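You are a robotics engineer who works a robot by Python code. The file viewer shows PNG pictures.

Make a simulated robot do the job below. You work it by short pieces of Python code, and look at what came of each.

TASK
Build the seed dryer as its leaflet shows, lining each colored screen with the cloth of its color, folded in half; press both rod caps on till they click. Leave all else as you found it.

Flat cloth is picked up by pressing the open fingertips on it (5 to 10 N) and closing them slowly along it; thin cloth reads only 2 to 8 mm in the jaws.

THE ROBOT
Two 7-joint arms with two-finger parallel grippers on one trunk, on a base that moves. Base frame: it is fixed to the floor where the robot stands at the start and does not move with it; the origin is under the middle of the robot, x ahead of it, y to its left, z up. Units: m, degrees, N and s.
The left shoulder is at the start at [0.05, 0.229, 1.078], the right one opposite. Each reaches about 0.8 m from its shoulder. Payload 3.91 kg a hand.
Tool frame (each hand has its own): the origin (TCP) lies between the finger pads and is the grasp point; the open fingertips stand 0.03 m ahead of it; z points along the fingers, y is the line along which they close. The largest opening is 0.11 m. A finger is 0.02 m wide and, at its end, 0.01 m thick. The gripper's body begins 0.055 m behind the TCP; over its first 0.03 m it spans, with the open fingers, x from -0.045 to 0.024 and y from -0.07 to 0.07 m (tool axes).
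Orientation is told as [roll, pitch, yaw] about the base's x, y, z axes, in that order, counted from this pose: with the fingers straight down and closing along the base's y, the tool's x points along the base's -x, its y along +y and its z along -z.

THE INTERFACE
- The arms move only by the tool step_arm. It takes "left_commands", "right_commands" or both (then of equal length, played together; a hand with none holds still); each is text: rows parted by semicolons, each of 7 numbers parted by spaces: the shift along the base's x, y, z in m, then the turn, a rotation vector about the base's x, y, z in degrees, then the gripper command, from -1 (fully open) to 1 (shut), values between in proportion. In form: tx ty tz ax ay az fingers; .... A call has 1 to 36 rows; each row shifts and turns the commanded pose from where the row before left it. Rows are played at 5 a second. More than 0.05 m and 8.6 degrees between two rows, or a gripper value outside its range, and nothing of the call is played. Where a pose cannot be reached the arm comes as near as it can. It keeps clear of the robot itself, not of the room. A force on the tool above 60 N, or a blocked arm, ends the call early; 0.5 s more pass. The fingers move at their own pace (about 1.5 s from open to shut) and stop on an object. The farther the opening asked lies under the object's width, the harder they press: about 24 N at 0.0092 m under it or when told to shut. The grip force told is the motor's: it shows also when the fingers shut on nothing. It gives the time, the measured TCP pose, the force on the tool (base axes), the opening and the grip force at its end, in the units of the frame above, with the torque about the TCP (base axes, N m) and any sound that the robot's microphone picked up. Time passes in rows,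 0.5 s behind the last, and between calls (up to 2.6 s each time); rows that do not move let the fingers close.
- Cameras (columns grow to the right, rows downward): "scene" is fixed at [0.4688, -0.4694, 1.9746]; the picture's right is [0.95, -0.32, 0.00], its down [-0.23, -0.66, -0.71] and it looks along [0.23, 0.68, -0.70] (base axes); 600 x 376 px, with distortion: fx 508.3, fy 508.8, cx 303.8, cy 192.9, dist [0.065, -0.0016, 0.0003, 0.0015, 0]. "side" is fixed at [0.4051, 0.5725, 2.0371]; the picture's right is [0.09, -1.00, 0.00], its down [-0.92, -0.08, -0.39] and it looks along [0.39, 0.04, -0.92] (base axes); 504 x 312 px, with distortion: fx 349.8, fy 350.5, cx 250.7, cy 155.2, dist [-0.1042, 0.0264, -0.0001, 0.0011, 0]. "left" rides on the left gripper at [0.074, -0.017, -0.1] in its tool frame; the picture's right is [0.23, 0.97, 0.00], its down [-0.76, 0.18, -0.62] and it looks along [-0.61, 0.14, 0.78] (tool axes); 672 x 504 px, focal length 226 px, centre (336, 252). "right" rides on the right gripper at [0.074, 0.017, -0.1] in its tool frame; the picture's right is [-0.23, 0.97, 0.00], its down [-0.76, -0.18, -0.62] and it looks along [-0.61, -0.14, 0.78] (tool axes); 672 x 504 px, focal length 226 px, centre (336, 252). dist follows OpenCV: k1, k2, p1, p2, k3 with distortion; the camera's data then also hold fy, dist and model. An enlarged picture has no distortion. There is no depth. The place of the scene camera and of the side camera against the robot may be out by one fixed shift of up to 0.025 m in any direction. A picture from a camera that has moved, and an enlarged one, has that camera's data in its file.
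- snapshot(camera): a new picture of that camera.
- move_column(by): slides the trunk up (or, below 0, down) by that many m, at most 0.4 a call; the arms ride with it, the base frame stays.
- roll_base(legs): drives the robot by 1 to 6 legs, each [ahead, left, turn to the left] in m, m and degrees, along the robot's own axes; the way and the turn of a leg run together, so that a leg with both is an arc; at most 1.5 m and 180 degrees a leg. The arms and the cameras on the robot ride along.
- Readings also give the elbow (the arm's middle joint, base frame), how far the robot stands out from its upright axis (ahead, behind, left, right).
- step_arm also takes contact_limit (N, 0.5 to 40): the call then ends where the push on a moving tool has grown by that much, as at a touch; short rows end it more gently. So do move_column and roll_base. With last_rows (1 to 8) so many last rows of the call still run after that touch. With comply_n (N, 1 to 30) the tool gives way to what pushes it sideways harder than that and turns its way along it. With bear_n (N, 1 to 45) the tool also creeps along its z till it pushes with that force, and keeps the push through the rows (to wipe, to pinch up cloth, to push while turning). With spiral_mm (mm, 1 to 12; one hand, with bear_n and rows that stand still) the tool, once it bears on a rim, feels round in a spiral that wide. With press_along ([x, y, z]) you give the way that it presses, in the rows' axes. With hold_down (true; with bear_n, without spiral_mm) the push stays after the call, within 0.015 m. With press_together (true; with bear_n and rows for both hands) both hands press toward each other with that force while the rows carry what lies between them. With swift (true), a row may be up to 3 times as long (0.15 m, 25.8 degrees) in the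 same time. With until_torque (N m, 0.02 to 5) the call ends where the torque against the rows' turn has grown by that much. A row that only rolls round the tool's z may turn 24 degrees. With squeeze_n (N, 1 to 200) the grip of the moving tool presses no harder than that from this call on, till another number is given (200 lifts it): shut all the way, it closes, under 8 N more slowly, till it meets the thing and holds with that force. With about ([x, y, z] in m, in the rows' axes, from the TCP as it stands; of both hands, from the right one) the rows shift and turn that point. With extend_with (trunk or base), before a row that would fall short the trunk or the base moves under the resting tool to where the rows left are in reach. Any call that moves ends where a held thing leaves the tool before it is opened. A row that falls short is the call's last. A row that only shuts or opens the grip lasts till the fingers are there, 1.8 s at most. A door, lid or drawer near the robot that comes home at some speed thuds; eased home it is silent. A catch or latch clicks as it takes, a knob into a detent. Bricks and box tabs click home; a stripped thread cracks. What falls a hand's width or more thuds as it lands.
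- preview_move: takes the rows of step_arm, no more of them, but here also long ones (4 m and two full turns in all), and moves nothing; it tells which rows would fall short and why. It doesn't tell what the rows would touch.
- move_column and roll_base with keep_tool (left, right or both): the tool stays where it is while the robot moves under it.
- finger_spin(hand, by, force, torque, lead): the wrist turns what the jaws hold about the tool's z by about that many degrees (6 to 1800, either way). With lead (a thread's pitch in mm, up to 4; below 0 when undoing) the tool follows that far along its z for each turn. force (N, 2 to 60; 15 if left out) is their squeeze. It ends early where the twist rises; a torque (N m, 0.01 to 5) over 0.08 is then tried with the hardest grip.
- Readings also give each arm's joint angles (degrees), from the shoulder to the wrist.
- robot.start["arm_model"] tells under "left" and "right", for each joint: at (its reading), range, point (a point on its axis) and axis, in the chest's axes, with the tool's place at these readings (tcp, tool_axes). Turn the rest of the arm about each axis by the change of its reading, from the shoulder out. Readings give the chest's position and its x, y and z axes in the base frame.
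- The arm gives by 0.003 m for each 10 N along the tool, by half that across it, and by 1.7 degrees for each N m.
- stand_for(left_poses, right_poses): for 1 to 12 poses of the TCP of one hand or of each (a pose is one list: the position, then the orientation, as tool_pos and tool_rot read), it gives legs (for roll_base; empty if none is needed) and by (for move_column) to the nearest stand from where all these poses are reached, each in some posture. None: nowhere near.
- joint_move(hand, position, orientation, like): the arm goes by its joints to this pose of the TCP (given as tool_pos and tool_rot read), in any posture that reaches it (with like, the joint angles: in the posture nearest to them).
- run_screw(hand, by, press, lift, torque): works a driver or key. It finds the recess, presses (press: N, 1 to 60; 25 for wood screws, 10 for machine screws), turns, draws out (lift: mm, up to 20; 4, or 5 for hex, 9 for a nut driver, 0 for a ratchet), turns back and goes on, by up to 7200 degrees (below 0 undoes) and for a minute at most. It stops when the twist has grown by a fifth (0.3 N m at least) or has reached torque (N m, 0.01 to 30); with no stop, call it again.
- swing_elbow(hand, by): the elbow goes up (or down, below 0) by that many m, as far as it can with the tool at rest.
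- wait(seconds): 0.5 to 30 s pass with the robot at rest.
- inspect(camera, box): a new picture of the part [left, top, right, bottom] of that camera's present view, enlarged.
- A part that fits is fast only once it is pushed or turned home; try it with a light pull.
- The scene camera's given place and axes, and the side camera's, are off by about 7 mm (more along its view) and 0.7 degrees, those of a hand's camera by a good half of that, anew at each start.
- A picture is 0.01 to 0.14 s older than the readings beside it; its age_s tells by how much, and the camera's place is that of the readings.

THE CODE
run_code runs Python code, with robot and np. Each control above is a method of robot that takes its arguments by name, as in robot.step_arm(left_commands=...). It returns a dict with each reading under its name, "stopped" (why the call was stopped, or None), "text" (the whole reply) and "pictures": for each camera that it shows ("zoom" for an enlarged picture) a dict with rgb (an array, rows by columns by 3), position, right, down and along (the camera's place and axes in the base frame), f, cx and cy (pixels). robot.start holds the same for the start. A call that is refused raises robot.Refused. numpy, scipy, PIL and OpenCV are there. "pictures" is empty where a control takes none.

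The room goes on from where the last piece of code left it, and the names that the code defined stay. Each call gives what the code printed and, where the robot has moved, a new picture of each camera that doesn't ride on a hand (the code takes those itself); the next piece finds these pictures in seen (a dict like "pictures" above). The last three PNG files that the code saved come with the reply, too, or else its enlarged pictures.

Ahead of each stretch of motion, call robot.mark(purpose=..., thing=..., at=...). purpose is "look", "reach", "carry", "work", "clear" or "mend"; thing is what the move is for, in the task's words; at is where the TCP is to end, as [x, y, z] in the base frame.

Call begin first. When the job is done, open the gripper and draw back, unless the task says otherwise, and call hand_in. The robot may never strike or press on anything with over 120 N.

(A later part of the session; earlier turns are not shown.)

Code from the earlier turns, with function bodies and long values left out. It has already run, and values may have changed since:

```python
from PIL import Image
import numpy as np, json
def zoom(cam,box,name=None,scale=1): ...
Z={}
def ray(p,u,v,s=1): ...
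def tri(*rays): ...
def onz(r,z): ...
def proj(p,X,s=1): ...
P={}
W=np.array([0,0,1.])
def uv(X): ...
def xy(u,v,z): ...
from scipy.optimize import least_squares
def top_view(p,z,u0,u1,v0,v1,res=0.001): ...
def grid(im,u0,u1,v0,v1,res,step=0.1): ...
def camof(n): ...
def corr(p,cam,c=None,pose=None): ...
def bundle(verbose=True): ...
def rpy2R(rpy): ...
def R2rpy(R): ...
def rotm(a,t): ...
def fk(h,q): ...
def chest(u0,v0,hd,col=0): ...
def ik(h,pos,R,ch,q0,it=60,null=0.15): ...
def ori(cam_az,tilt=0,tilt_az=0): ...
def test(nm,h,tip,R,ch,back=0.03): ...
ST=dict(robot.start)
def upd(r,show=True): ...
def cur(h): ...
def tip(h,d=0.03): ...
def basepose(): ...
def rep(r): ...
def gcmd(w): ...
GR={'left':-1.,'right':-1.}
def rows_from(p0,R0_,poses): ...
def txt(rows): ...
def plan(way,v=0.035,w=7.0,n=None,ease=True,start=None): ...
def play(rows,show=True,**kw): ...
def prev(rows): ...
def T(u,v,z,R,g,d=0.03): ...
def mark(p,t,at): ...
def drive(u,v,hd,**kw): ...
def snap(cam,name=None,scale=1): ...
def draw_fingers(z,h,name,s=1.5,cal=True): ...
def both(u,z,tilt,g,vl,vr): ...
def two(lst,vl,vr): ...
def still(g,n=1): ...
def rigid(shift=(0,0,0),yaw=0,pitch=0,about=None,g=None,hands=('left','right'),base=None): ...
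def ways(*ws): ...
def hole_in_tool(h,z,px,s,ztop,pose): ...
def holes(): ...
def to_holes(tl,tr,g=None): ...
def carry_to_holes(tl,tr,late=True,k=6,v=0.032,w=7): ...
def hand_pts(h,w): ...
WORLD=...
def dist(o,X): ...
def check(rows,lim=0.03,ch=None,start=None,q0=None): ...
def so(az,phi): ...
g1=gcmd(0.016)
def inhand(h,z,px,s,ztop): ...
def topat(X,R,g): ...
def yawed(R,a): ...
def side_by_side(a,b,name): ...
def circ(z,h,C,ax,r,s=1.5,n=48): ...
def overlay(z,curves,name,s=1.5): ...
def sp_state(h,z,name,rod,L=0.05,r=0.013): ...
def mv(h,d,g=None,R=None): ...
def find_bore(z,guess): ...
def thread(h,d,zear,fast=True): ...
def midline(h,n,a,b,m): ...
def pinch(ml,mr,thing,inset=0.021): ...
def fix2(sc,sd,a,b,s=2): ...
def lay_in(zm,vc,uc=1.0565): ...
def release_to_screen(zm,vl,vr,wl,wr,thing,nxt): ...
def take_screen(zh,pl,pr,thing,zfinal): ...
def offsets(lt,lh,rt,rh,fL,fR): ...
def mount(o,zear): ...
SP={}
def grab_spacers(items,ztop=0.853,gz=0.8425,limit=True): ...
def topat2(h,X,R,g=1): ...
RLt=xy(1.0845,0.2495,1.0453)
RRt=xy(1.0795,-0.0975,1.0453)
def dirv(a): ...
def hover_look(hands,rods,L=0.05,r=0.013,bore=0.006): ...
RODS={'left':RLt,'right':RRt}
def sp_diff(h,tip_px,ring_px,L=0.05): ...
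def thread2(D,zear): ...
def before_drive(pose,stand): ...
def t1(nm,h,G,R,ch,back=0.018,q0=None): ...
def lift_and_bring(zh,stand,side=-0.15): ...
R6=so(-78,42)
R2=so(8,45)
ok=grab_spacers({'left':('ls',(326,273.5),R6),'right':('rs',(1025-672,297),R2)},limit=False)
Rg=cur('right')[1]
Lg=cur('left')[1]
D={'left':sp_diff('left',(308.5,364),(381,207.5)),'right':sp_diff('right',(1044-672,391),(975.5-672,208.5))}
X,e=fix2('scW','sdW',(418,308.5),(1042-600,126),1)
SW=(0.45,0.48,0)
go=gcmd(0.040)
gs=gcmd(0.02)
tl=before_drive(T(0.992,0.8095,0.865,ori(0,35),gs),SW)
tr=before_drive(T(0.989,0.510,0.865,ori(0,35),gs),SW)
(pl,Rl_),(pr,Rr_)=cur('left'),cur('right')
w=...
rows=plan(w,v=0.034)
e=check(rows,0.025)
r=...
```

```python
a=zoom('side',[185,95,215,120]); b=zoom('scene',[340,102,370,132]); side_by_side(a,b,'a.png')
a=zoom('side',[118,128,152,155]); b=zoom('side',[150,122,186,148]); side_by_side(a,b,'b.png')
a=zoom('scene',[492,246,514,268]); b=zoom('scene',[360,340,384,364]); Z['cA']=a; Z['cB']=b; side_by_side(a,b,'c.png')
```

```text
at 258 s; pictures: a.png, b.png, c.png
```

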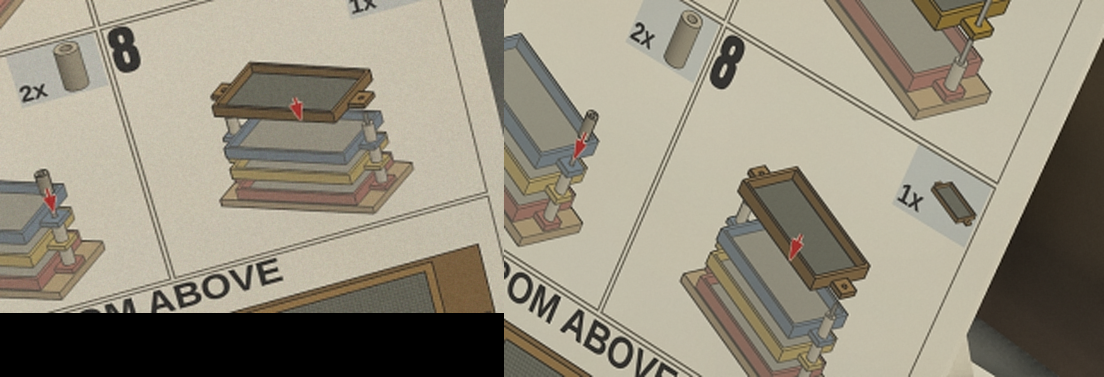

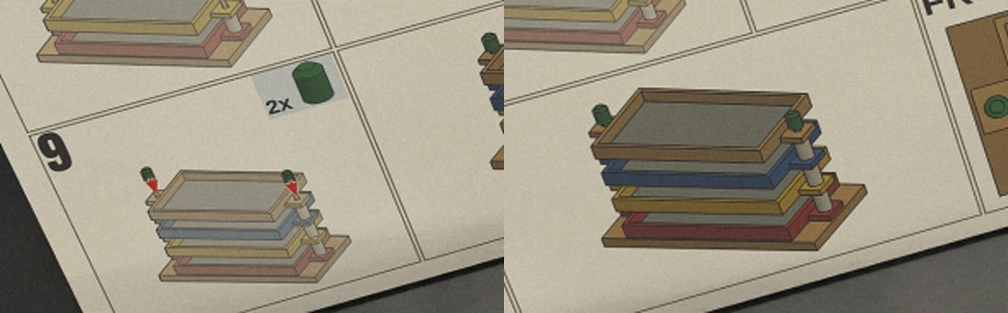

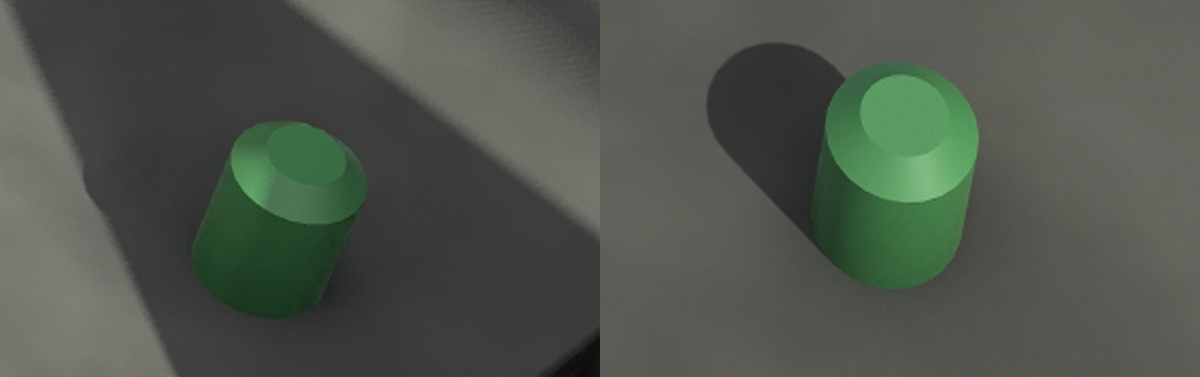

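```python
WORLD.pop('stack'); WORLD.pop('stackear')
S4=(0.476,0.18,15)
if take_screen(0.8170,(294,121),(1087.5-672,126.5),'wooden screen',1.05):
    if 0.006<ST['left_width']<0.0095 and 0.006<ST['right_width']<0.0095 and min(ST['left_finger_force'],ST['right_finger_force'])>18:
        dz=1.080-0.817
        rows=plan(ways(rigid((0,0,0.04)),rigid((-0.003,-0.04,0.15),-2),rigid((-0.006,-0.11,dz-0.015),-5),rigid((-0.008,-0.20,dz),-8)),v=0.028); check(rows,0.02); r=prev(rows)
```

```text
left hole [1.0587 0.8351 0.817 ] tip [1.0129 0.8097 0.8185]
right hole [1.0519 0.4868 0.817 ] tip [1.0088 0.5107 0.8194]
t 260.1 stopped: None base [0.4451 0.4833 0.1   ] chest z 1.0771
  left tip [1.0121 0.8101 0.8184] z [ 0.576 -0.002 -0.817] x [0.817 0.004 0.576] F [-0.4  0.3  0.3] T [-0.04 -0.02 -0.03] w 0.0205 g 0.0 q [  96   63 -112  104   59  -49 -124]
  right tip [1.0087 0.5116 0.8189] z [ 0.576  0.001 -0.817] x [0.817 0.001 0.576] F [ 0.2 -0.2 -0.3] T [0.02 0.   0.01] w 0.0205 g 0.0 q [ 100    4 -117   88   63  -62  -84]
t 260.7 stopped: None base [0.4451 0.4832 0.1   ] chest z 1.0771
  left tip [1.0127 0.81   0.8186] z [ 0.571  0.001 -0.821] x [0.821 0.001 0.571] F [-0.8 -1.2  0.4] T [ 0.04  0.08 -0.03] w 0.0076 g 23.7 q [  96   63 -112  104   60  -49 -125]
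  right tip [1.0086 0.5117 0.819 ] z [ 0.576  0.    -0.817] x [0.817 0.    0.576] F [0.  0.1 0.2] T [-0.    0.09  0.03] w 0.0076 g 24.6 q [ 100    4 -117   88   63  -62  -84]
left end q [ 120   33  -97   92   88  -77 -128] elbow [0.73 0.87 1.21] ik err 0.0000 close: {('fing', 'table'): (17, 0)}
right end q [ 129   39 -105  104   88  -82 -109] elbow [0.7  0.07 1.23] ik err 0.0000 close: {('fing', 'table'): (17, 0)}
preview 16 rows: every row is in reach
at 261 s; pictures: scene, side, 430_zoom.png, 431_zoom.png
```

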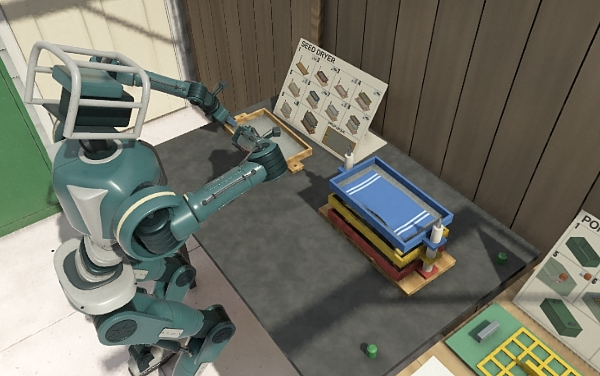

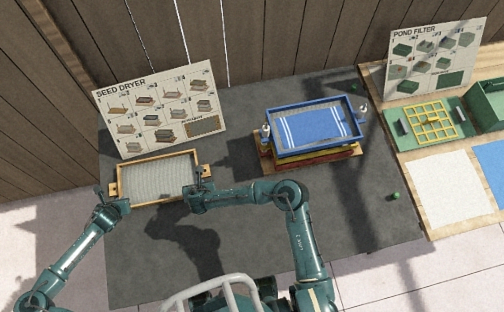

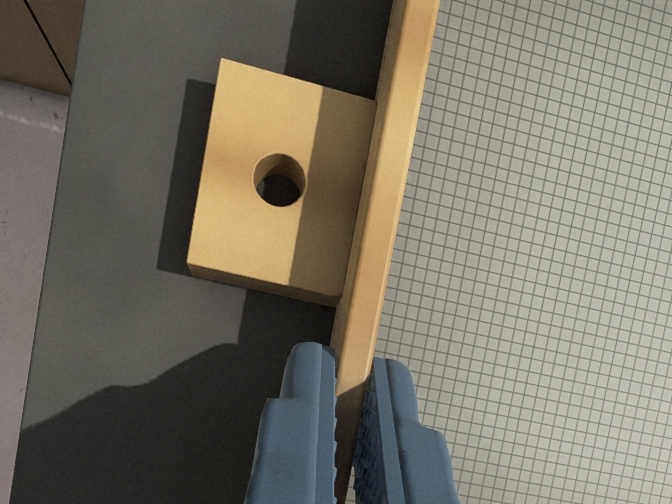

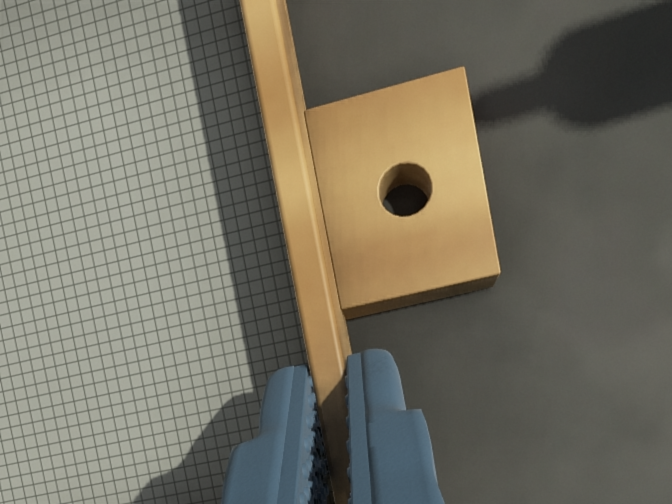

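```python
r=play(rows,show=False)
if not r['stopped']:
    r=drive(*S4)
    off=xy(-0.042,0,0)
    rows=carry_to_holes(xy(1.0845,0.2495,1.0685)+off,xy(1.0805,-0.0985,1.0685)+off,k=4); check(rows,0.02); pv=prev(rows)
    if not r['stopped'] and 'every row' in pv['text']:
        play(rows)
        Z['la']=zoom('left',[240,20,400,200],'a.png',1.5); Z['ra']=zoom('right',[280,20,440,200],'b.png',1.5)
        Z['sc_R']=zoom('scene',[410,195,460,240]); Z['sd_R']=zoom('side',[350,90,395,125]); Z['sd_L']=zoom('side',[250,110,295,145]); Z['sc_L']=zoom('scene',[310,125,360,165])
        im=np.zeros((754,1104,3),np.uint8); im[:377,:600]=Z['sc_L']['rgb']; im[:313,600:]=Z['sd_L']['rgb']; im[377:,:600]=Z['sc_R']['rgb']; im[377:690,600:]=Z['sd_R']['rgb']; Image.fromarray(im).save('c.png')
        print({h:uv(x) for h,x in holes().items()})
```

```text
leg [-0.0093 -0.3056] 14.899999999999999
t 267.9 stopped: None base [ 0.4761  0.1758 14.8   ] chest z 1.0781
  left tip [1.0068 0.4362 1.0812] z [ 0.566  0.063 -0.822] x [0.817 0.093 0.569] F [-0.4 -0.5 -0.3] T [-0.13  0.16 -0.09] w 0.0076 g 23.7 q [ 120   34  -97   92   88  -76 -128]
  right tip [1.0371 0.1393 1.0824] z [ 0.571  0.064 -0.818] x [0.813 0.094 0.575] F [-0.   0.9 -1.5] T [-0.03 -0.12 -0.06] w 0.0076 g 23.9 q [ 129   39 -105  104   88  -82 -109]
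left end q [ 120    6  -94   86   88  -77 -112] elbow [0.73 0.49 1.23] ik err 0.0000 close: {}
right end q [ 139   78 -108  121   85  -91 -125] elbow [ 0.72 -0.31  1.14] ik err 0.0000 close: {}
preview 9 rows: every row is in reach
t 270.1 stopped: None base [ 0.4762  0.1756 14.8   ] chest z 1.0778
  left tip [0.9963 0.2234 1.0698] z [ 0.566  0.003 -0.824] x [0.824 0.004 0.566] F [-0.9  0.6 -0.6] T [-0.04  0.1   0.  ] w 0.0076 g 24.4 q [ 120    6  -94   86   88  -77 -112]
  right tip [ 0.995  -0.0751  1.0713] z [ 0.576  0.003 -0.817] x [0.817 0.007 0.576] F [ 0.5 -0.4 -0.9] T [ 0.04 -0.02 -0.17] w 0.0076 g 24.3 q [ 137   78 -106  121   85  -92 -125]
{'left': array([1.0419, 0.249 , 1.0679]), 'right': array([ 1.0383, -0.0987,  1.0691])}
at 270 s; pictures: scene, side, a.png, b.png, c.png
```

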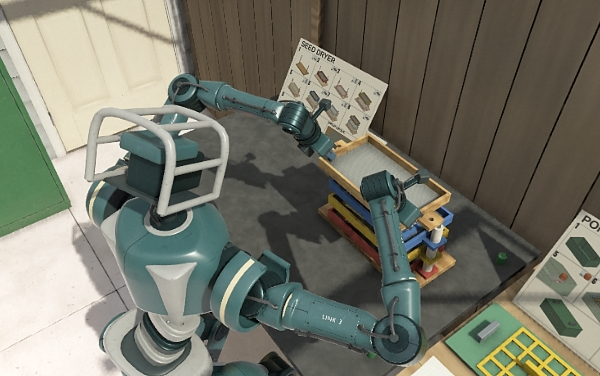

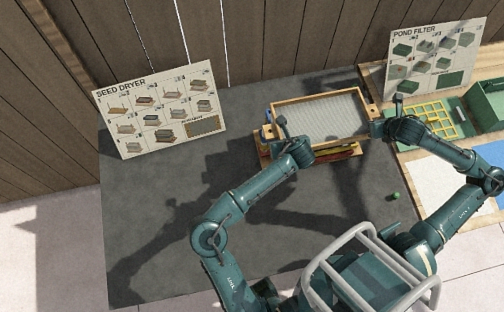

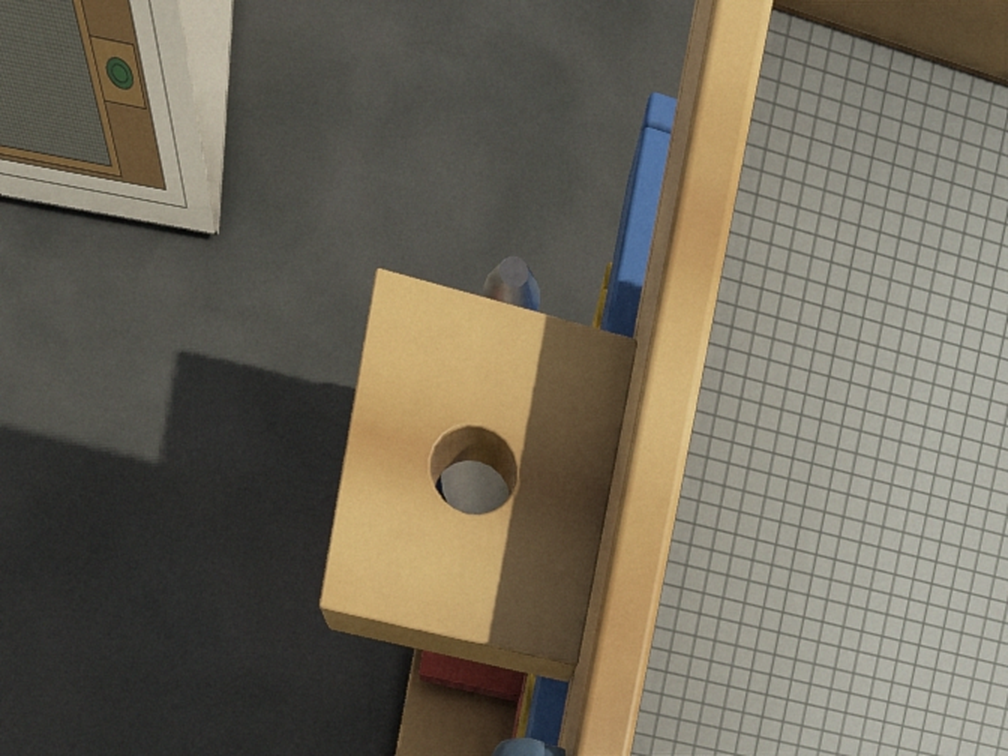

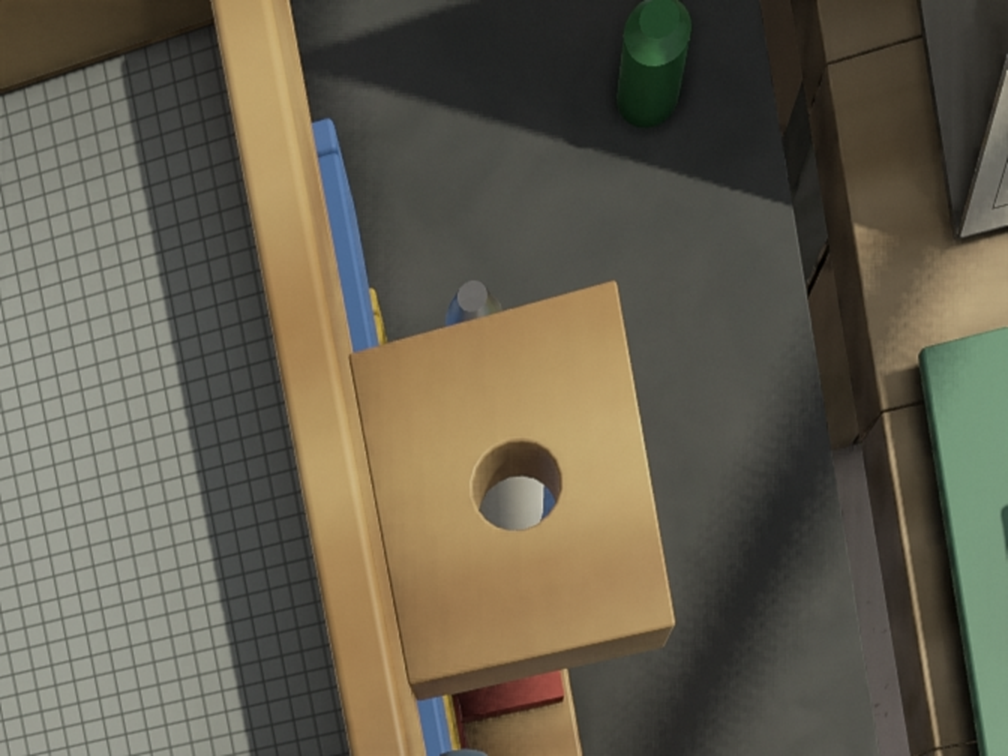

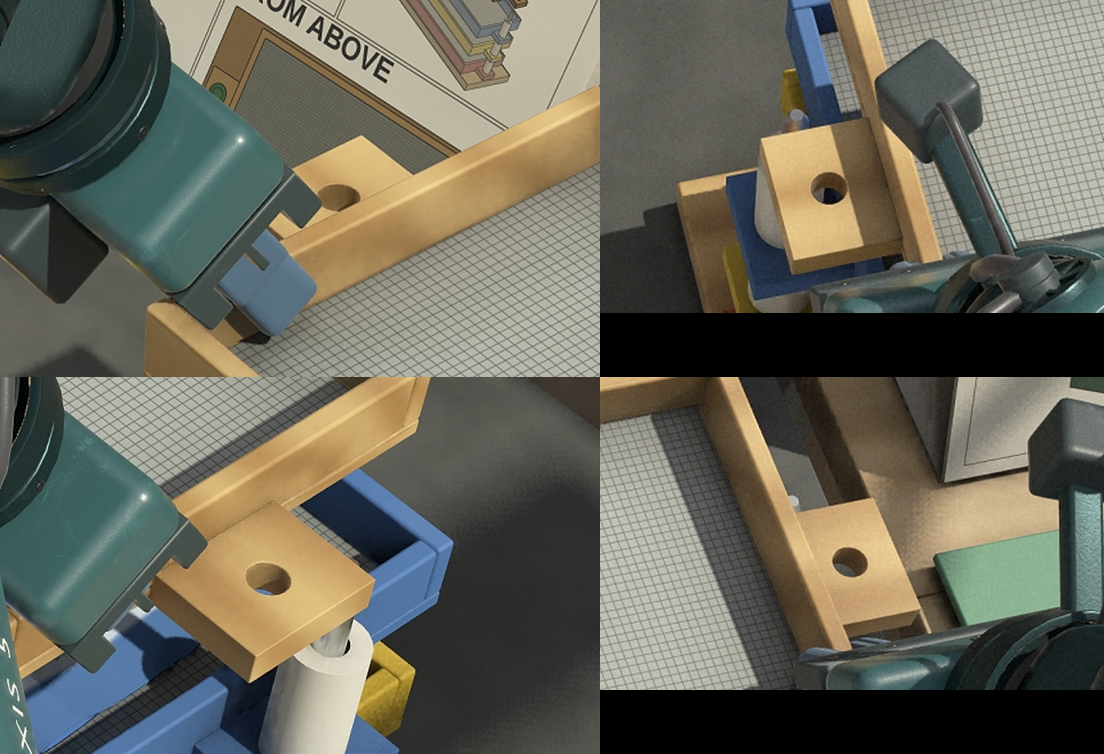

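```python
o=offsets((513,271),(474,470),(472,297),(516.5,485),((338.5,198),(829,188)),((269,578.5),(850,562)))
if all(np.linalg.norm((o[h][0]-o[h][1])[:2])<0.0015 for h in o): r=mount(o,1.0215)
```

```text
left hand [ 0.0421  0.0005 -0.0204] fixed [ 0.0424  0.0009 -0.0205] 0.0002
right hand [ 0.0402  0.0005 -0.0208] fixed [ 0.0409  0.0011 -0.0208] 0.0005
t 273.7 stopped: None base [ 0.4762  0.1756 14.8   ] chest z 1.0784
  left tip [1.0382 0.2248 1.0387] z [ 0.568  0.002 -0.823] x [0.823 0.003 0.568] F [-0.3  1.6  0. ] T [-0.09  0.27 -0.03] w 0.0076 g 24.3 q [ 116    3  -97   78   86  -73 -116]
  right tip [ 1.0362 -0.0744  1.0405] z [ 0.575  0.002 -0.818] x [0.818 0.003 0.575] F [ 0.  -1.3 -1.7] T [-0.13 -0.19 -0.06] w 0.0076 g 23.8 q [ 132   76 -110  116   80  -84 -126]
preview 3 rows: every row is in reach
t 274.7 stopped: None base [ 0.4762  0.1756 14.8   ] chest z 1.0784
  left tip [1.0382 0.2246 1.0326] z [ 0.569  0.001 -0.822] x [0.822 0.001 0.569] F [-0.6  1.3  0.2] T [-0.09  0.21 -0.04] w 0.0076 g 23.8 q [ 115    3  -98   79   85  -73 -116]
  right tip [ 1.036  -0.074   1.0347] z [ 0.575  0.002 -0.818] x [0.818 0.003 0.575] F [ 0.1 -1.4 -1.7] T [-0.1  -0.15 -0.07] w 0.0076 g 24.1 q [ 132   76 -110  117   80  -84 -126]
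t 276.2 stopped: stopped in row 4 (left hand): the force on the tool changed by as much as was asked; the commanded pose now lies on the row's line, as far along as the tool got base [ 0.4762  0.1756 14.8   ] chest z 1.0783
  left tip [1.0384 0.2246 1.0255] z [ 0.574  0.001 -0.819] x [0.819 0.001 0.574] F [-0.3  0.2  1.4] T [-0.03  0.04 -0.01] w 0.0076 g 24.2 q [ 115    3  -98   79   84  -72 -115]
  right tip [ 1.036  -0.0742  1.0267] z [ 0.576  0.004 -0.817] x [0.817 0.001 0.576] F [-0.2 -0.3  0. ] T [-0.03 -0.26 -0.07] w 0.0076 g 23.6 q [ 131   77 -110  118   79  -82 -126]
left to go 0.00014243897373877878
at 276 s; pictures: scene, side, a.png, b.png
```

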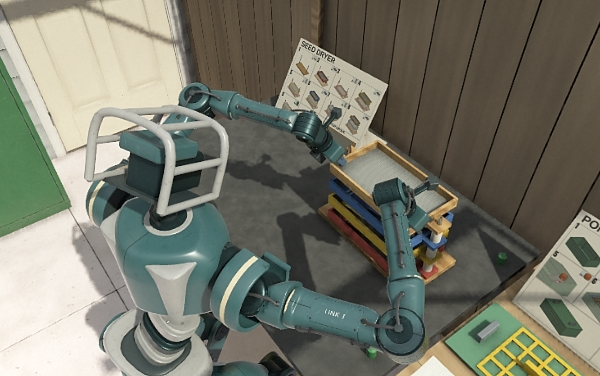

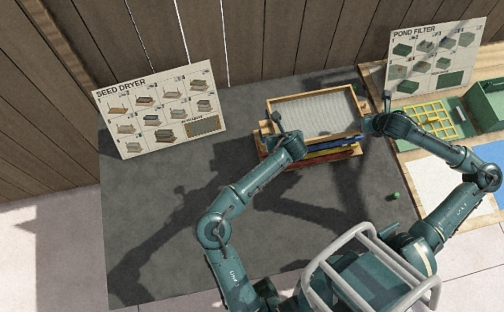

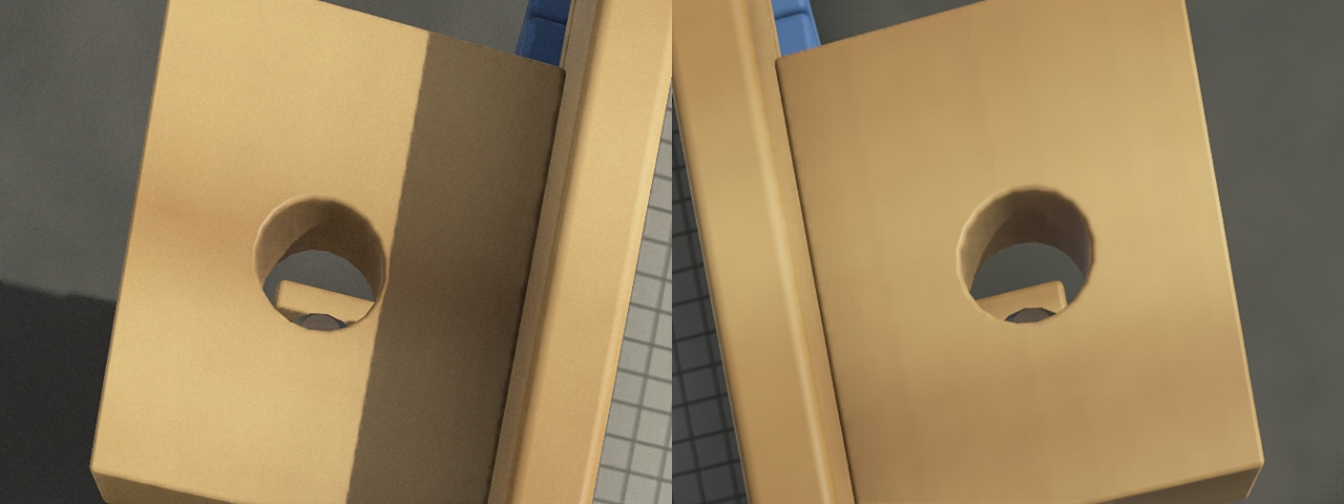

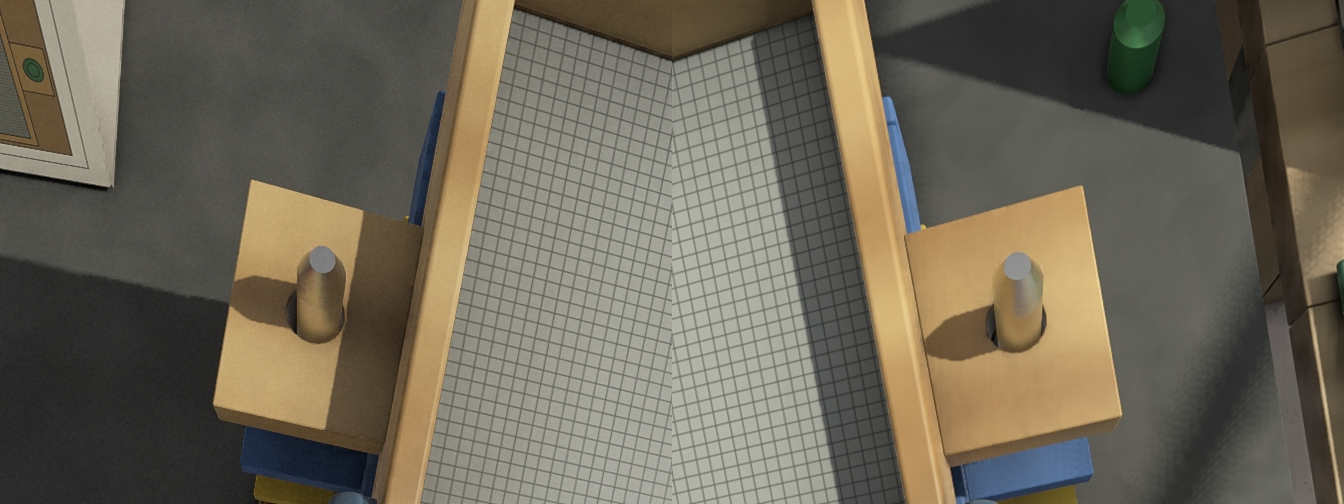

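```python
c=corr(Z['cB'],'scene')
def sil(C,z,r): return np.array([proj(c,np.r_[C[0]+r*np.cos(t),C[1]+r*np.sin(t),z]) for t in np.linspace(0,2*np.pi,180)])
def resid(x):
    C=x[:2]; H,hs,R,rt=x[2:]
    t=sil(C,0.8045+H,rt); s=sil(C,0.8045+hs,R); b=sil(C,0.8045,R)
    return [t[:,0].min()-260,t[:,0].max()-349,t[:,1].min()-74.5,t[:,1].max()-157,s[:,0].min()-226,s[:,0].max()-379,s[:,1].min()-63,s[:,1].max()-202,b[:,1].max()-289,b[:,0].min()-212,*((C-P['cap2'][:2])*100)]
sol=least_squares(resid,np.r_[P['cap2'][:2],0.03,0.025,0.012,0.007]); print(uv(np.r_[sol.x[:2],0]),sol.x[2:],np.round(sol.fun,1))
ch=(np.array(ST['chest position']),np.array(ST['chest axes']).T); qn=ST['right_joint angles']
for nm,G,R,b in [('cap2 v',(0.802,-0.185,0.812),ori(-90),0.03),('cap2 l',(0.802,-0.185,0.812),ori(-90,14,90),0.03),('cap2 l2',(0.802,-0.185,0.812),ori(-60,14,120),0.03),('rodL v',(1.084,0.249,1.06),ori(-90),0.03),('rodL l',(1.084,0.249,1.06),ori(-90,14,90),0.03),('rodL l2',(1.084,0.249,1.06),ori(-120,14,60),0.03),
   ('cap1',(1.288,-0.192,0.822),so(0,48),0.018),('cap1b',(1.288,-0.192,0.822),so(-10,42),0.018),('rodR',(1.083,-0.099,1.07),so(-90,45),0.018),('rodRv',(1.083,-0.099,1.06),ori(-90),0.03)]:
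    t1(nm,'right',G,R,ch,b,q0=[110,60,-100,100,80,-80,-60 if 'cap1' not in nm else -130])
```

```text
[ 0.8007 -0.1844  0.    ] [0.0333 0.0281 0.0119 0.007 ] [ 0.2  0.8  0.4 -0.2 -0.  -0.7 -0.3  0.2 -0.1 -0.4 -0.1 -0.1]
  cap2 v   right q=[ 68 114 -85 136  85 -73 -53] e=0.000/0 el=[ 0.56 -0.34  1.12] wrist(chest)=[ 0.222 -0.427 -0.046]
  cap2 l   right q=[ 72 119 -90 129 100 -67 -70] e=0.000/0 el=[ 0.54 -0.34  1.12] wrist(chest)=[ 0.208 -0.479 -0.053]
  cap2 l2  right q=[ 70 113 -87 125 102 -74 -97] e=0.000/0 el=[ 0.56 -0.34  1.11] wrist(chest)=[ 0.236 -0.479 -0.053]
  rodL v   right q=[ 110   -6  -87   18   96 -109  -51] e=0.000/0 el=[0.85 0.08 1.18] wrist(chest)=[ 0.604 -0.079  0.202]
  rodL l   right q=[108  11 -85  42 105 -98 -40] e=0.000/0 el=[ 0.88 -0.    1.17] wrist(chest)=[ 0.591 -0.13   0.195]
  rodL l2  right q=[109  14 -87  53 101 -94  -5] e=0.000/0 el=[ 0.88 -0.02  1.18] wrist(chest)=[ 0.567 -0.116  0.195]
  cap1     right q=[  76   51  -88   44   80  -30 -167] e=0.000/0 el=[ 0.84 -0.21  1.03] wrist(chest)=[ 0.541 -0.518 -0.117]
  cap1b    right q=[  78   46  -88   38   73  -40 -154] e=0.000/0 el=[ 0.86 -0.18  1.03] wrist(chest)=[ 0.564 -0.499 -0.102]
  rodR     right q=[ 127   33 -130   70   88 -113  -57] e=0.001/0 el=[ 0.84 -0.13  1.23] wrist(chest)=[ 0.553 -0.273  0.139]
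  rodRv    right q=[ 121   51 -103   63  102 -108  -63] e=0.000/0 el=[ 0.82 -0.21  1.18] wrist(chest)=[ 0.515 -0.415  0.202]
at 276 s; pictures: none, as the robot has not moved
```

```python
WORLD['dryer']=('box',(0.992,1.175),(-0.078,0.228),(0.8,1.04)); WORLD['spL']=('box',(1.058,1.11),(0.228,0.272),(0.8,1.022)); WORLD['spR']=('box',(1.057,1.109),(-0.122,-0.078),(0.8,1.022)); WORLD.pop('spL2'); WORLD.pop('spR2')
WORLD['board']=('box',(0.985,1.18),(-0.123,0.275),(0.8,0.823))
RC2=ori(-90,14,90); GC2=xy(0.8015,-0.1845,0.8225); gcap=gcmd(0.046)
w={'right':[T(1.024,-0.074,1.062,ori(0,35),g1),T(0.95,-0.12,1.05,ori(-28,22,10),gcap),T(0.85,-0.18,0.95,ori(-65,11,55),gcap),(GC2-(0.0195+0.05)*RC2[:,2],RC2,gcap)],
   'left':[T(1.026,0.2246,1.062,ori(0,35),g1),T(0.97,0.28,1.065,ori(0,30),gcmd(0.04)),T(0.87,0.42,1.02,ori(0,18),gcmd(0.08)),T(0.80,0.52,0.98,ori(0,10),-1)]}
GR.update(left=g1,right=g1); rows=plan(w,v=0.03); GR.update(left=1,right=1)
e=check(rows); r=prev(rows)
if 'every row' in r['text']:
    mark('clear','wooden screen',xy(1.008,-0.075,1.085))
    play({'left':still(g1),'right':still(g1)},show=False)
    mark('reach','rod cap',GC2-0.0195*RC2[:,2])
    play(plan(w,v=0.03))
    Z['rs']=zoom('right',[230,90,430,260],'a.png',1.5); zoom('scene',[315,130,475,300],'b.png',2)
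```

```text
right end q [ 130  126 -113  128   92 -107  -66] elbow [ 0.53 -0.32  0.96] ik err 0.0000 close: {('fing', 'dryer'): (-7, 0), ('fing', 'cap2'): (30, 18), ('fing', 'spR'): (27, 0)}
left end q [ 117   65  -97  121  102  -91 -139] elbow [0.53 0.7  1.14] ik err 0.0000 close: {('fing', 'dryer'): (-8, 0), ('fing', 'spL'): (26, 0)}
preview 19 rows: every row is in reach
t 281.7 stopped: None base [ 0.4762  0.1756 14.8   ] chest z 1.0777
  left tip [0.7996 0.5198 0.9799] z [ 0.174 -0.002 -0.985] x [0.985 0.    0.174] F [-0.2  0.1  0. ] T [-0.01 -0.03 -0.01] w 0.1075 g 0.0 q [ 116   65  -96  121  102  -92 -138]
  right tip [ 0.8019 -0.1946  0.8608] z [-0.002  0.244 -0.97 ] x [ 0.002 -0.97  -0.244] F [ 0.2  0.  -0.2] T [0.01 0.02 0.02] w 0.0448 g 0.1 q [ 110  122 -102  128   98  -95  -67]
at 282 s; pictures: scene, side, a.png, b.png
```

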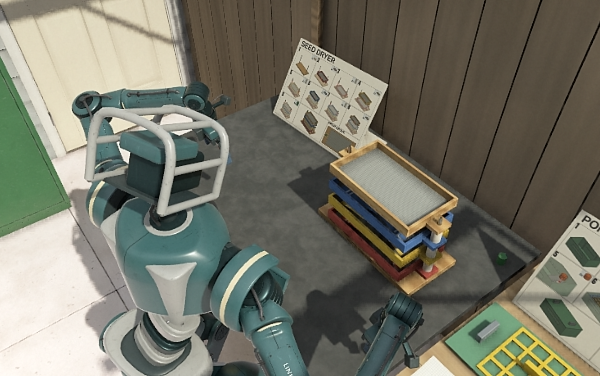

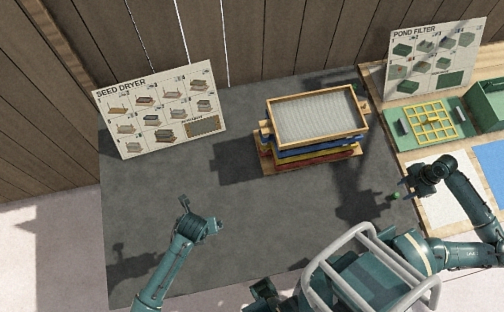

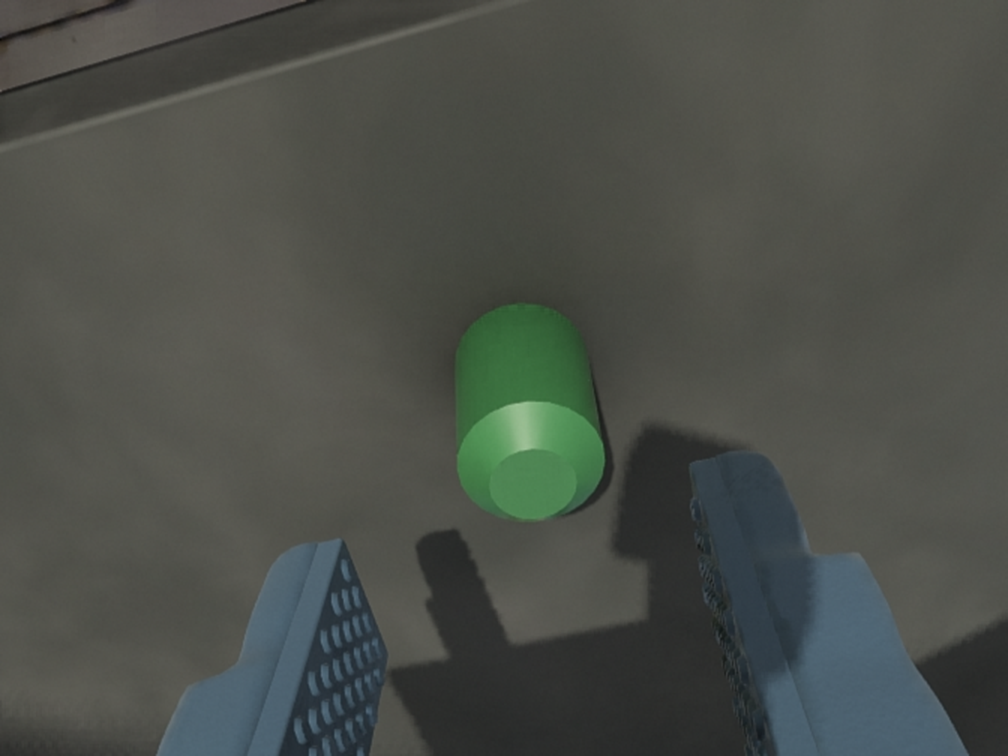

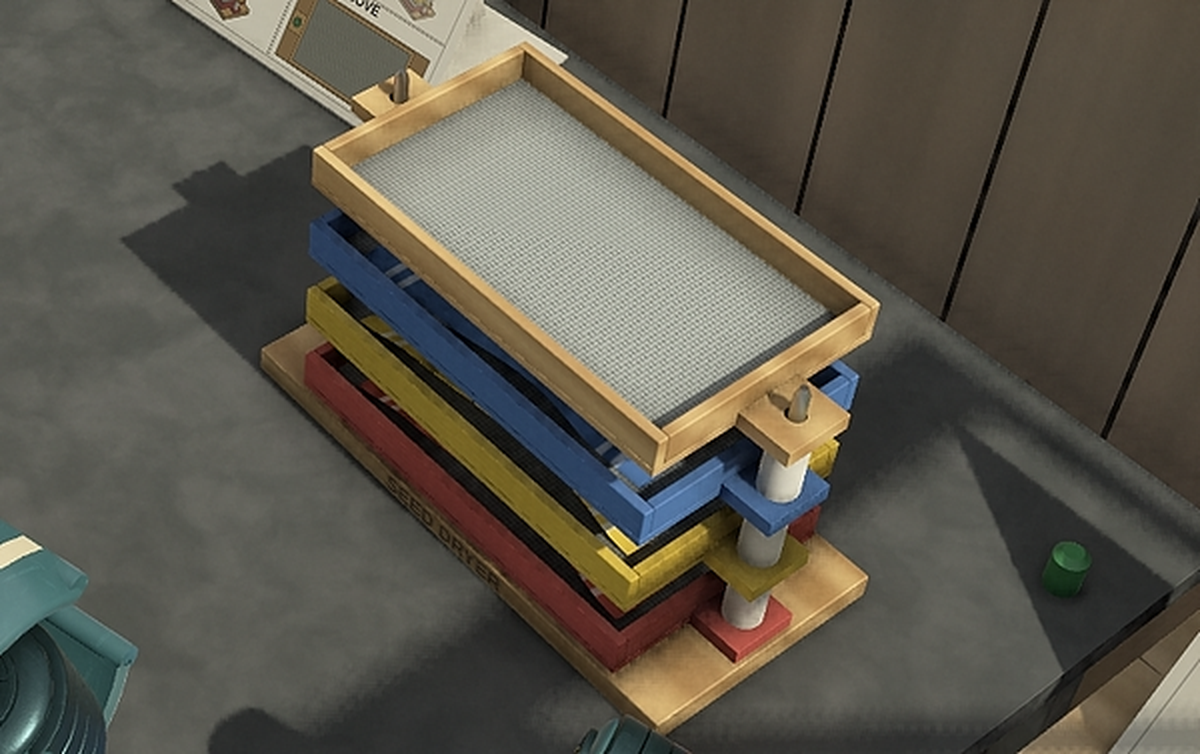

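```python
X=onz(ray(corr(Z['rs'],'right'),533,484,1.5),0.8365); print(uv(X))
G=X.copy(); G[2]=0.8228
rows=plan({'right':[(G-0.0195*RC2[:,2],RC2,gcap)]},v=0.016); check(rows,0.01); play(rows,show=False)
mark('carry','rod cap',xy(1.084,0.243,1.06))
play({'right':still(1,1)})
Z['right_in']=zoom('right',[280,150,400,270],'a.png',1.5); zoom('side',[375,175,415,210],'b.png',1.5)
```

```text
[ 0.803  -0.1851  0.8365]
right end q [ 108  122 -112  129   92  -86  -67] elbow [ 0.52 -0.34  1.02] ik err 0.0000 close: {('fing', 'table'): (5, 5), ('fing', 'cap2'): (9, 5)}
t 284.0 stopped: None base [ 0.4762  0.1756 14.8   ] chest z 1.0794
  left tip [0.7996 0.5198 0.9799] z [ 0.174 -0.002 -0.985] x [0.985 0.    0.174] F [-0.1 -0.1 -0.1] T [ 0.   -0.03 -0.01] w 0.1075 g 0.1 q [ 116   65  -96  121  102  -92 -138]
  right tip [ 0.803  -0.1828  0.8124] z [-0.002  0.245 -0.969] x [ 0.    -0.969 -0.245] F [-0.1 -0.3  0.1] T [ 0.03 -0.02  0.  ] w 0.0232 g 24.0 q [ 108  122 -112  129   91  -86  -68]
at 284 s; pictures: scene, side, a.png, b.png
```

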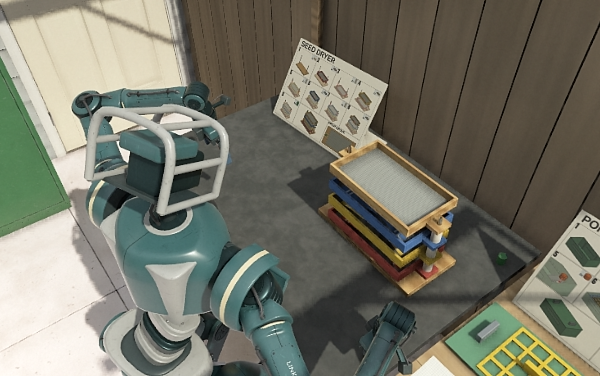

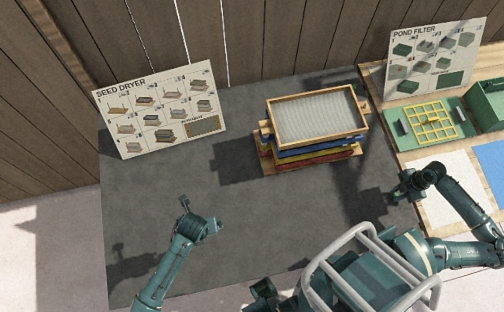

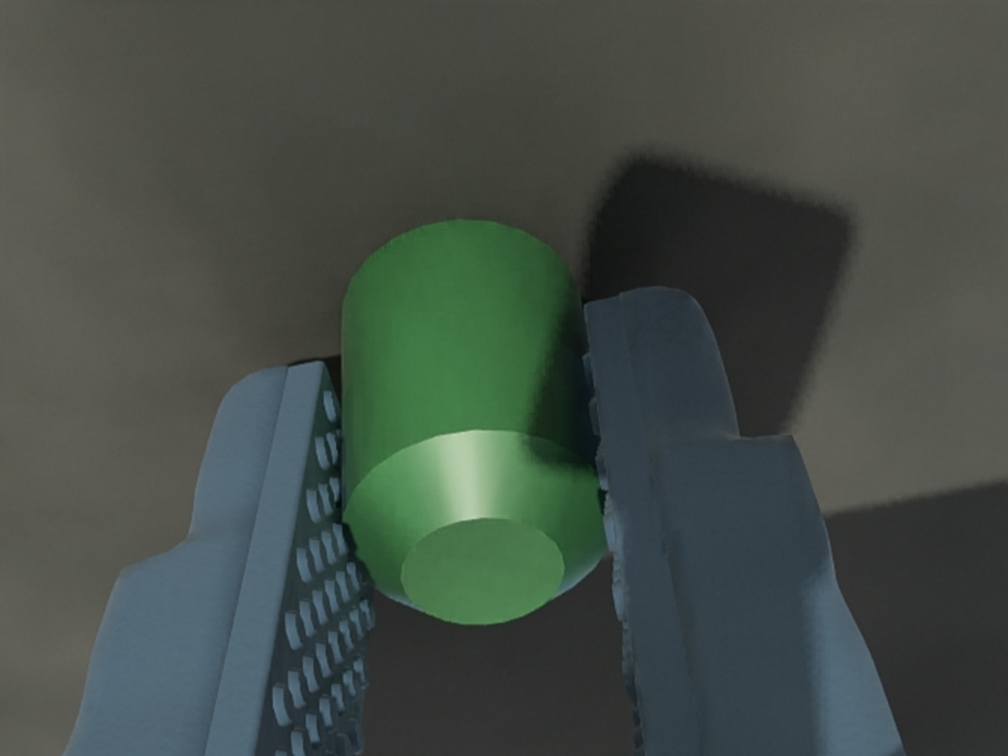

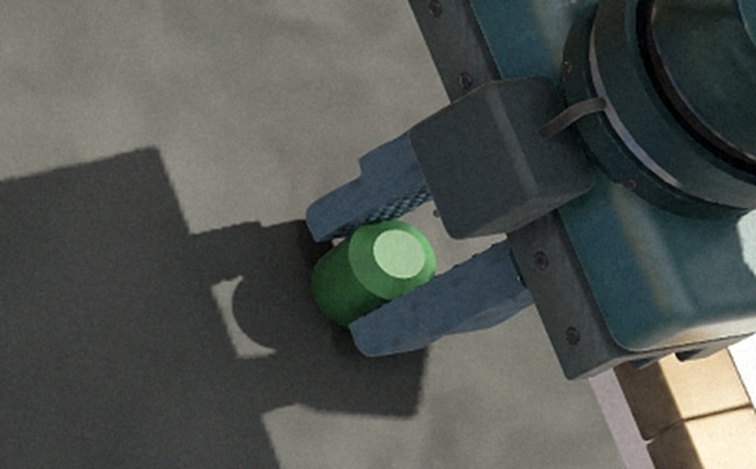

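```python
SP['right']=inhand('right',Z['right_in'],(482,571),1.5,0.8365)
print(SP['right'])
p,R=cur('right'); top=p+R@SP['right'][0]; print('top',uv(top),'tcp',uv(p))
z=Z['right_in']
overlay(z,[circ(z,'right',top,W,0.007,1.5),circ(z,'right',top-0.005*W,W,0.012,1.5),circ(z,'right',top-0.033*W,W,0.012,1.5)],'a.png',1.5)
snap('scene','b.png',2); snap('side','c.png',2)
print(WORLD)
print(ST)
```

```text
25], 'trunk travel left (down, up)': [-0.298, 0.205], 'robot x, y, heading': [0.3986, 0.3141, 32.8], 'stands out': [0.47, 0.3, 0.56, 0.56], 'chest position': [0.4029, 0.312, 1.0794], 'chest axes': [[0.842, 0.5394, 0.0], [-0.5394, 0.842, 0.0], [0.0, 0.0, 1.0]], 'pictures': {'scene': {'position': array([ 0.4688, -0.4694,  1.9746]), 'right': array([ 0.9468, -0.3218,  0.    ]), 'down': array([-0.225 , -0.6622, -0.7148]), 'along': array([ 0.23  ,  0.6768, -0.6994]), 'f': 508.3, 'cx': 303.8, 'cy': 192.9, 'fy': 508.8, 'dist': array([ 0.065 , -0.0016,  0.0003,  0.0015,  0.    ]), 'model': 'radial', 'age_s': 0.107, 'rgb': array([[[213, 205, 180],
        [212, 202, 179],
        [212, 202, 179],
        ...,
        [ 92,  83,  67],
        [ 91,  81,  66],
        [ 92,  80,  67]],

       [[199, 190, 166],
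        [192, 183, 159],
        [189, 179, 155],
        ...,
        [ 91,  80,  65],
        [ 89,  80,  65],
        [ 91,  80,  66]],

       [[187, 177, 155],
        [186, 176, 153],
        [181, 171, 148],
        ...,
        [ 91,  81,  66],
        [ 89,  80,  64],
        [ 91,  81,  66]],

       ...,

       [[ 37,  50,  49],
        [ 35,  48,  46],
        [ 35,  48,  46],
        ...,
        [163, 141, 107],
        [153, 134, 104],
        [106,  91,  65]],

       [[ 34,  48,  46],
        [ 34,  47,  44],
        [ 35,  47,  46],
        ...,
        [162, 138, 101],
        [168, 146, 111],
        [123, 103,  71]],

       [[ 32,  46,  44],
        [ 33,  47,  44],
        [ 34,  47,  44],
        ...,
        [163, 138, 100],
        [171, 146, 110],
        [149, 127,  91]]], shape=(376, 600, 3), dtype=uint8)}, 'right': {'position': array([ 0.3376, -0.0422,  1.1507]), 'right': array([0.2202, 0.9755, 0.0022]), 'down': array([ 0.7645, -0.174 ,  0.6206]), 'along': array([ 0.6058, -0.1349, -0.7842]), 'f': 226.2, 'cx': 336.0, 'cy': 252.0, 'age_s': 0.03, 'rgb': array([[[231, 225, 219],
        [232, 226, 221],
        [232, 227, 220],
        ...,
        [ 48,  46,  42],
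        [ 49,  48,  43],
        [ 49,  48,  44]],

       [[232, 226, 221],
        [232, 226, 220],
        [231, 226, 220],
        ...,
        [ 46,  45,  42],
        [ 47,  47,  43],
        [ 46,  46,  42]],

       [[234, 227, 222],
        [233, 227, 221],
        [232, 226, 220],
        ...,
        [ 46,  45,  41],
        [ 47,  46,  42],
        [ 46,  46,  42]],

       ...,

       [[ 81,  72,  60],
        [ 77,  68,  57],
        [ 73,  65,  54],
        ...,
        [ 29,  48,  48],
        [ 30,  49,  49],
        [ 29,  49,  48]],

       [[ 59,  50,  39],
        [ 74,  65,  55],
        [ 73,  65,  54],
        ...,
        [ 28,  48,  48],
        [ 29,  48,  48],
        [ 29,  48,  48]],

       [[ 78,  70,  58],
        [ 77,  68,  57],
        [ 73,  64,  54],
        ...,
        [ 28,  48,  47],
        [ 28,  47,  47],
        [ 30,  50,  49]]], shape=(504, 672, 3), dtype=uint8)}, 'left': {'position': array([0.1391, 0.5335, 1.0938]), 'right': array([-0.232 ,  0.9727,  0.0051]), 'down': array([0.7599, 0.178 , 0.6251]), 'along': array([ 0.6071,  0.1489, -0.7805]), 'f': 226.2, 'cx': 336.0, 'cy': 252.0, 'age_s': 0.045, 'rgb': array([[[ 55,  58,  58],
        [ 56,  60,  58],
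        [ 56,  61,  60],
        ...,
        [110, 108, 107],
        [113, 111, 108],
        [114, 114, 111]],

       [[ 49,  55,  53],
        [ 56,  62,  59],
        [ 54,  59,  57],
        ...,
        [113, 111, 109],
        [114, 113, 112],
        [114, 114, 112]],

       [[ 40,  50,  48],
        [ 50,  57,  54],
        [ 53,  59,  55],
        ...,
        [109, 107, 104],
        [111, 110, 108],
        [111, 113, 110]],

       ...,

       [[ 33,  50,  47],
        [ 34,  51,  50],
        [ 32,  49,  48],
        ...,
        [ 92,  80,  66],
        [ 89,  77,  62],
        [ 92,  79,  62]],

       [[ 34,  51,  47],
        [ 33,  51,  49],
        [ 33,  50,  47],
        ...,
        [ 89,  76,  62],
        [ 90,  76,  62],
        [ 89,  76,  58]],

       [[ 34,  52,  47],
        [ 32,  51,  49],
        [ 35,  51,  49],
        ...,
        [ 83,  71,  55],
        [ 92,  78,  63],
        [ 93,  80,  63]]], shape=(504, 672, 3), dtype=uint8)}, 'side': {'position': array([0.4051, 0.5725, 2.0371]), 'right': array([ 0.0895, -0.996 ,  0.    ]), 'down': array([-0.9155, -0.0823, -0.3938]), 'along': array([ 0.3922,  0.0352, -0.9192]), 'f': 349.8, 'cx': 250.7, 'cy': 155.2, 'fy': 350.5, 'dist': array([-0.1042,  0.0264, -0.0001,  0.0011,  0.    ]), 'model': 'radial', 'age_s': 0.11, 'rgb': array([[[100,  84,  71],
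        [ 99,  83,  70],
        [101,  84,  71],
        ...,
        [ 93,  81,  64],
        [ 94,  80,  64],
        [ 94,  80,  67]],

       [[102,  86,  71],
        [ 99,  85,  70],
        [100,  84,  71],
        ...,
        [ 91,  80,  64],
        [ 90,  79,  64],
        [ 88,  75,  62]],

       [[103,  84,  70],
        [103,  87,  73],
        [103,  86,  72],
        ...,
        [ 94,  83,  66],
        [ 93,  80,  65],
        [ 88,  75,  63]],

       ...,

       [[251, 242, 235],
        [251, 243, 234],
        [250, 241, 234],
        ...,
        [ 41,  42,  38],
        [ 41,  43,  40],
        [ 33,  31,  32]],

       [[248, 239, 235],
        [248, 240, 233],
        [246, 238, 230],
        ...,
        [ 34,  33,  33],
        [ 33,  33,  32],
        [ 28,  27,  25]],

       [[246, 240, 234],
        [242, 235, 228],
        [245, 234, 228],
        ...,
        [ 34,  31,  28],
        [ 36,  29,  28],
        [ 25,  19,  17]]], shape=(312, 504, 3), dtype=uint8)}}, 'arm_model': {'left': {'at': [56.75, 125.24, -54.58, 111.7, 109.46, -89.49, -7.5], 'range': [[-66.0, 170.0], [-23.0, 147.0], [-147.0, 147.0], [2.0, 144.0], [-164.0, 164.0], [-115.0, 115.0], [-172.0, 172.0]], 'point': [[0.05, 0.1646, 0.0], [0.05, 0.229, 0.0], [0.0051, 0.305, 0.0294], [-0.0821, 0.4916, 0.1005], [0.0105, 0.5232, 0.1067], [0.2126, 0.5507, 0.1055], [0.2128, 0.551, 0.0505]], 'axis': [[0.0, -1.0, 0.0], [0.5483, 0.0, 0.8363], [0.4826, -0.8167, -0.3164], [-0.051, 0.3344, -0.941], [-0.9908, -0.1349, 0.0057], [0.1349, -0.9908, -0.0055], [-0.0024, -0.0058, 1.0]], 'slides': [False, False, False, False, False, False, False], 'tcp': [0.2131, 0.5518, -0.0845], 'tool_axes': [[-1.0, -0.0044, -0.0024], [-0.0044, 1.0, 0.0058], [0.0024, 0.0058, -1.0]]}, 'right': {'at': [114.74, 24.76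, -90.69, 97.97, -66.19, 96.16, -105.97], 'range': [[-66.0, 170.0], [-23.0, 147.0], [-147.0, 147.0], [2.0, 144.0], [-164.0, 164.0], [-115.0, 115.0], [-172.0, 172.0]], 'point': [[0.05, -0.1646, 0.0], [0.05, -0.229, 0.0], [0.1267, -0.268, 0.0353], [0.3134, -0.3407, 0.1211], [0.3564, -0.2546, 0.1397], [0.411, -0.0593, 0.1621], [0.4109, -0.0591, 0.1071]], 'axis': [[0.0, -1.0, 0.0], [0.4186, 0.0, -0.9082], [0.8247, -0.4189, 0.3801], [-0.4139, 0.011, 0.9102], [0.2674, 0.9573, 0.11], [-0.9632, 0.2688, 0.0023], [-0.0015, 0.0032, -1.0]], 'slides': [False, False, False, False, False, False, False], 'tcp': [0.4107, -0.0587, -0.0279], 'tool_axes': [[-1.0, -0.0065, 0.0014], [-0.0065, 1.0, 0.0032], [-0.0015, 0.0032, -1.0]]}}, "left joints allow a turn about the tool's z of": [30.0, -310.0], "right joints allow a turn about the tool's z of": [240.0, -100.0], 'left_mean force': [-0.16, -0.01, 0.06], 'right_mean force': [0.07, -0.23, 0.1], 'stopped in row 5 (right hand)': "the force on the tool changed by as much as was asked; the commanded pose now lies on the row's line, as far along as the tool got", 'stopped in row 4 (right hand)': "the force on the tool changed by as much as was asked; the commanded pose now lies on the row's line, as far along as the tool got", 'stops so far': 1, 'stopped in leg 1': "the robot was blocked (the scanner: something stands in the base's way); the commanded pose is now the measured one", 'stopped in row 4 (left hand)': "the force on the tool changed by as much as was asked; the commanded pose now lies on the row's line, as far along as the tool got"}
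at 284 s; pictures: a.png, b.png, c.png
```

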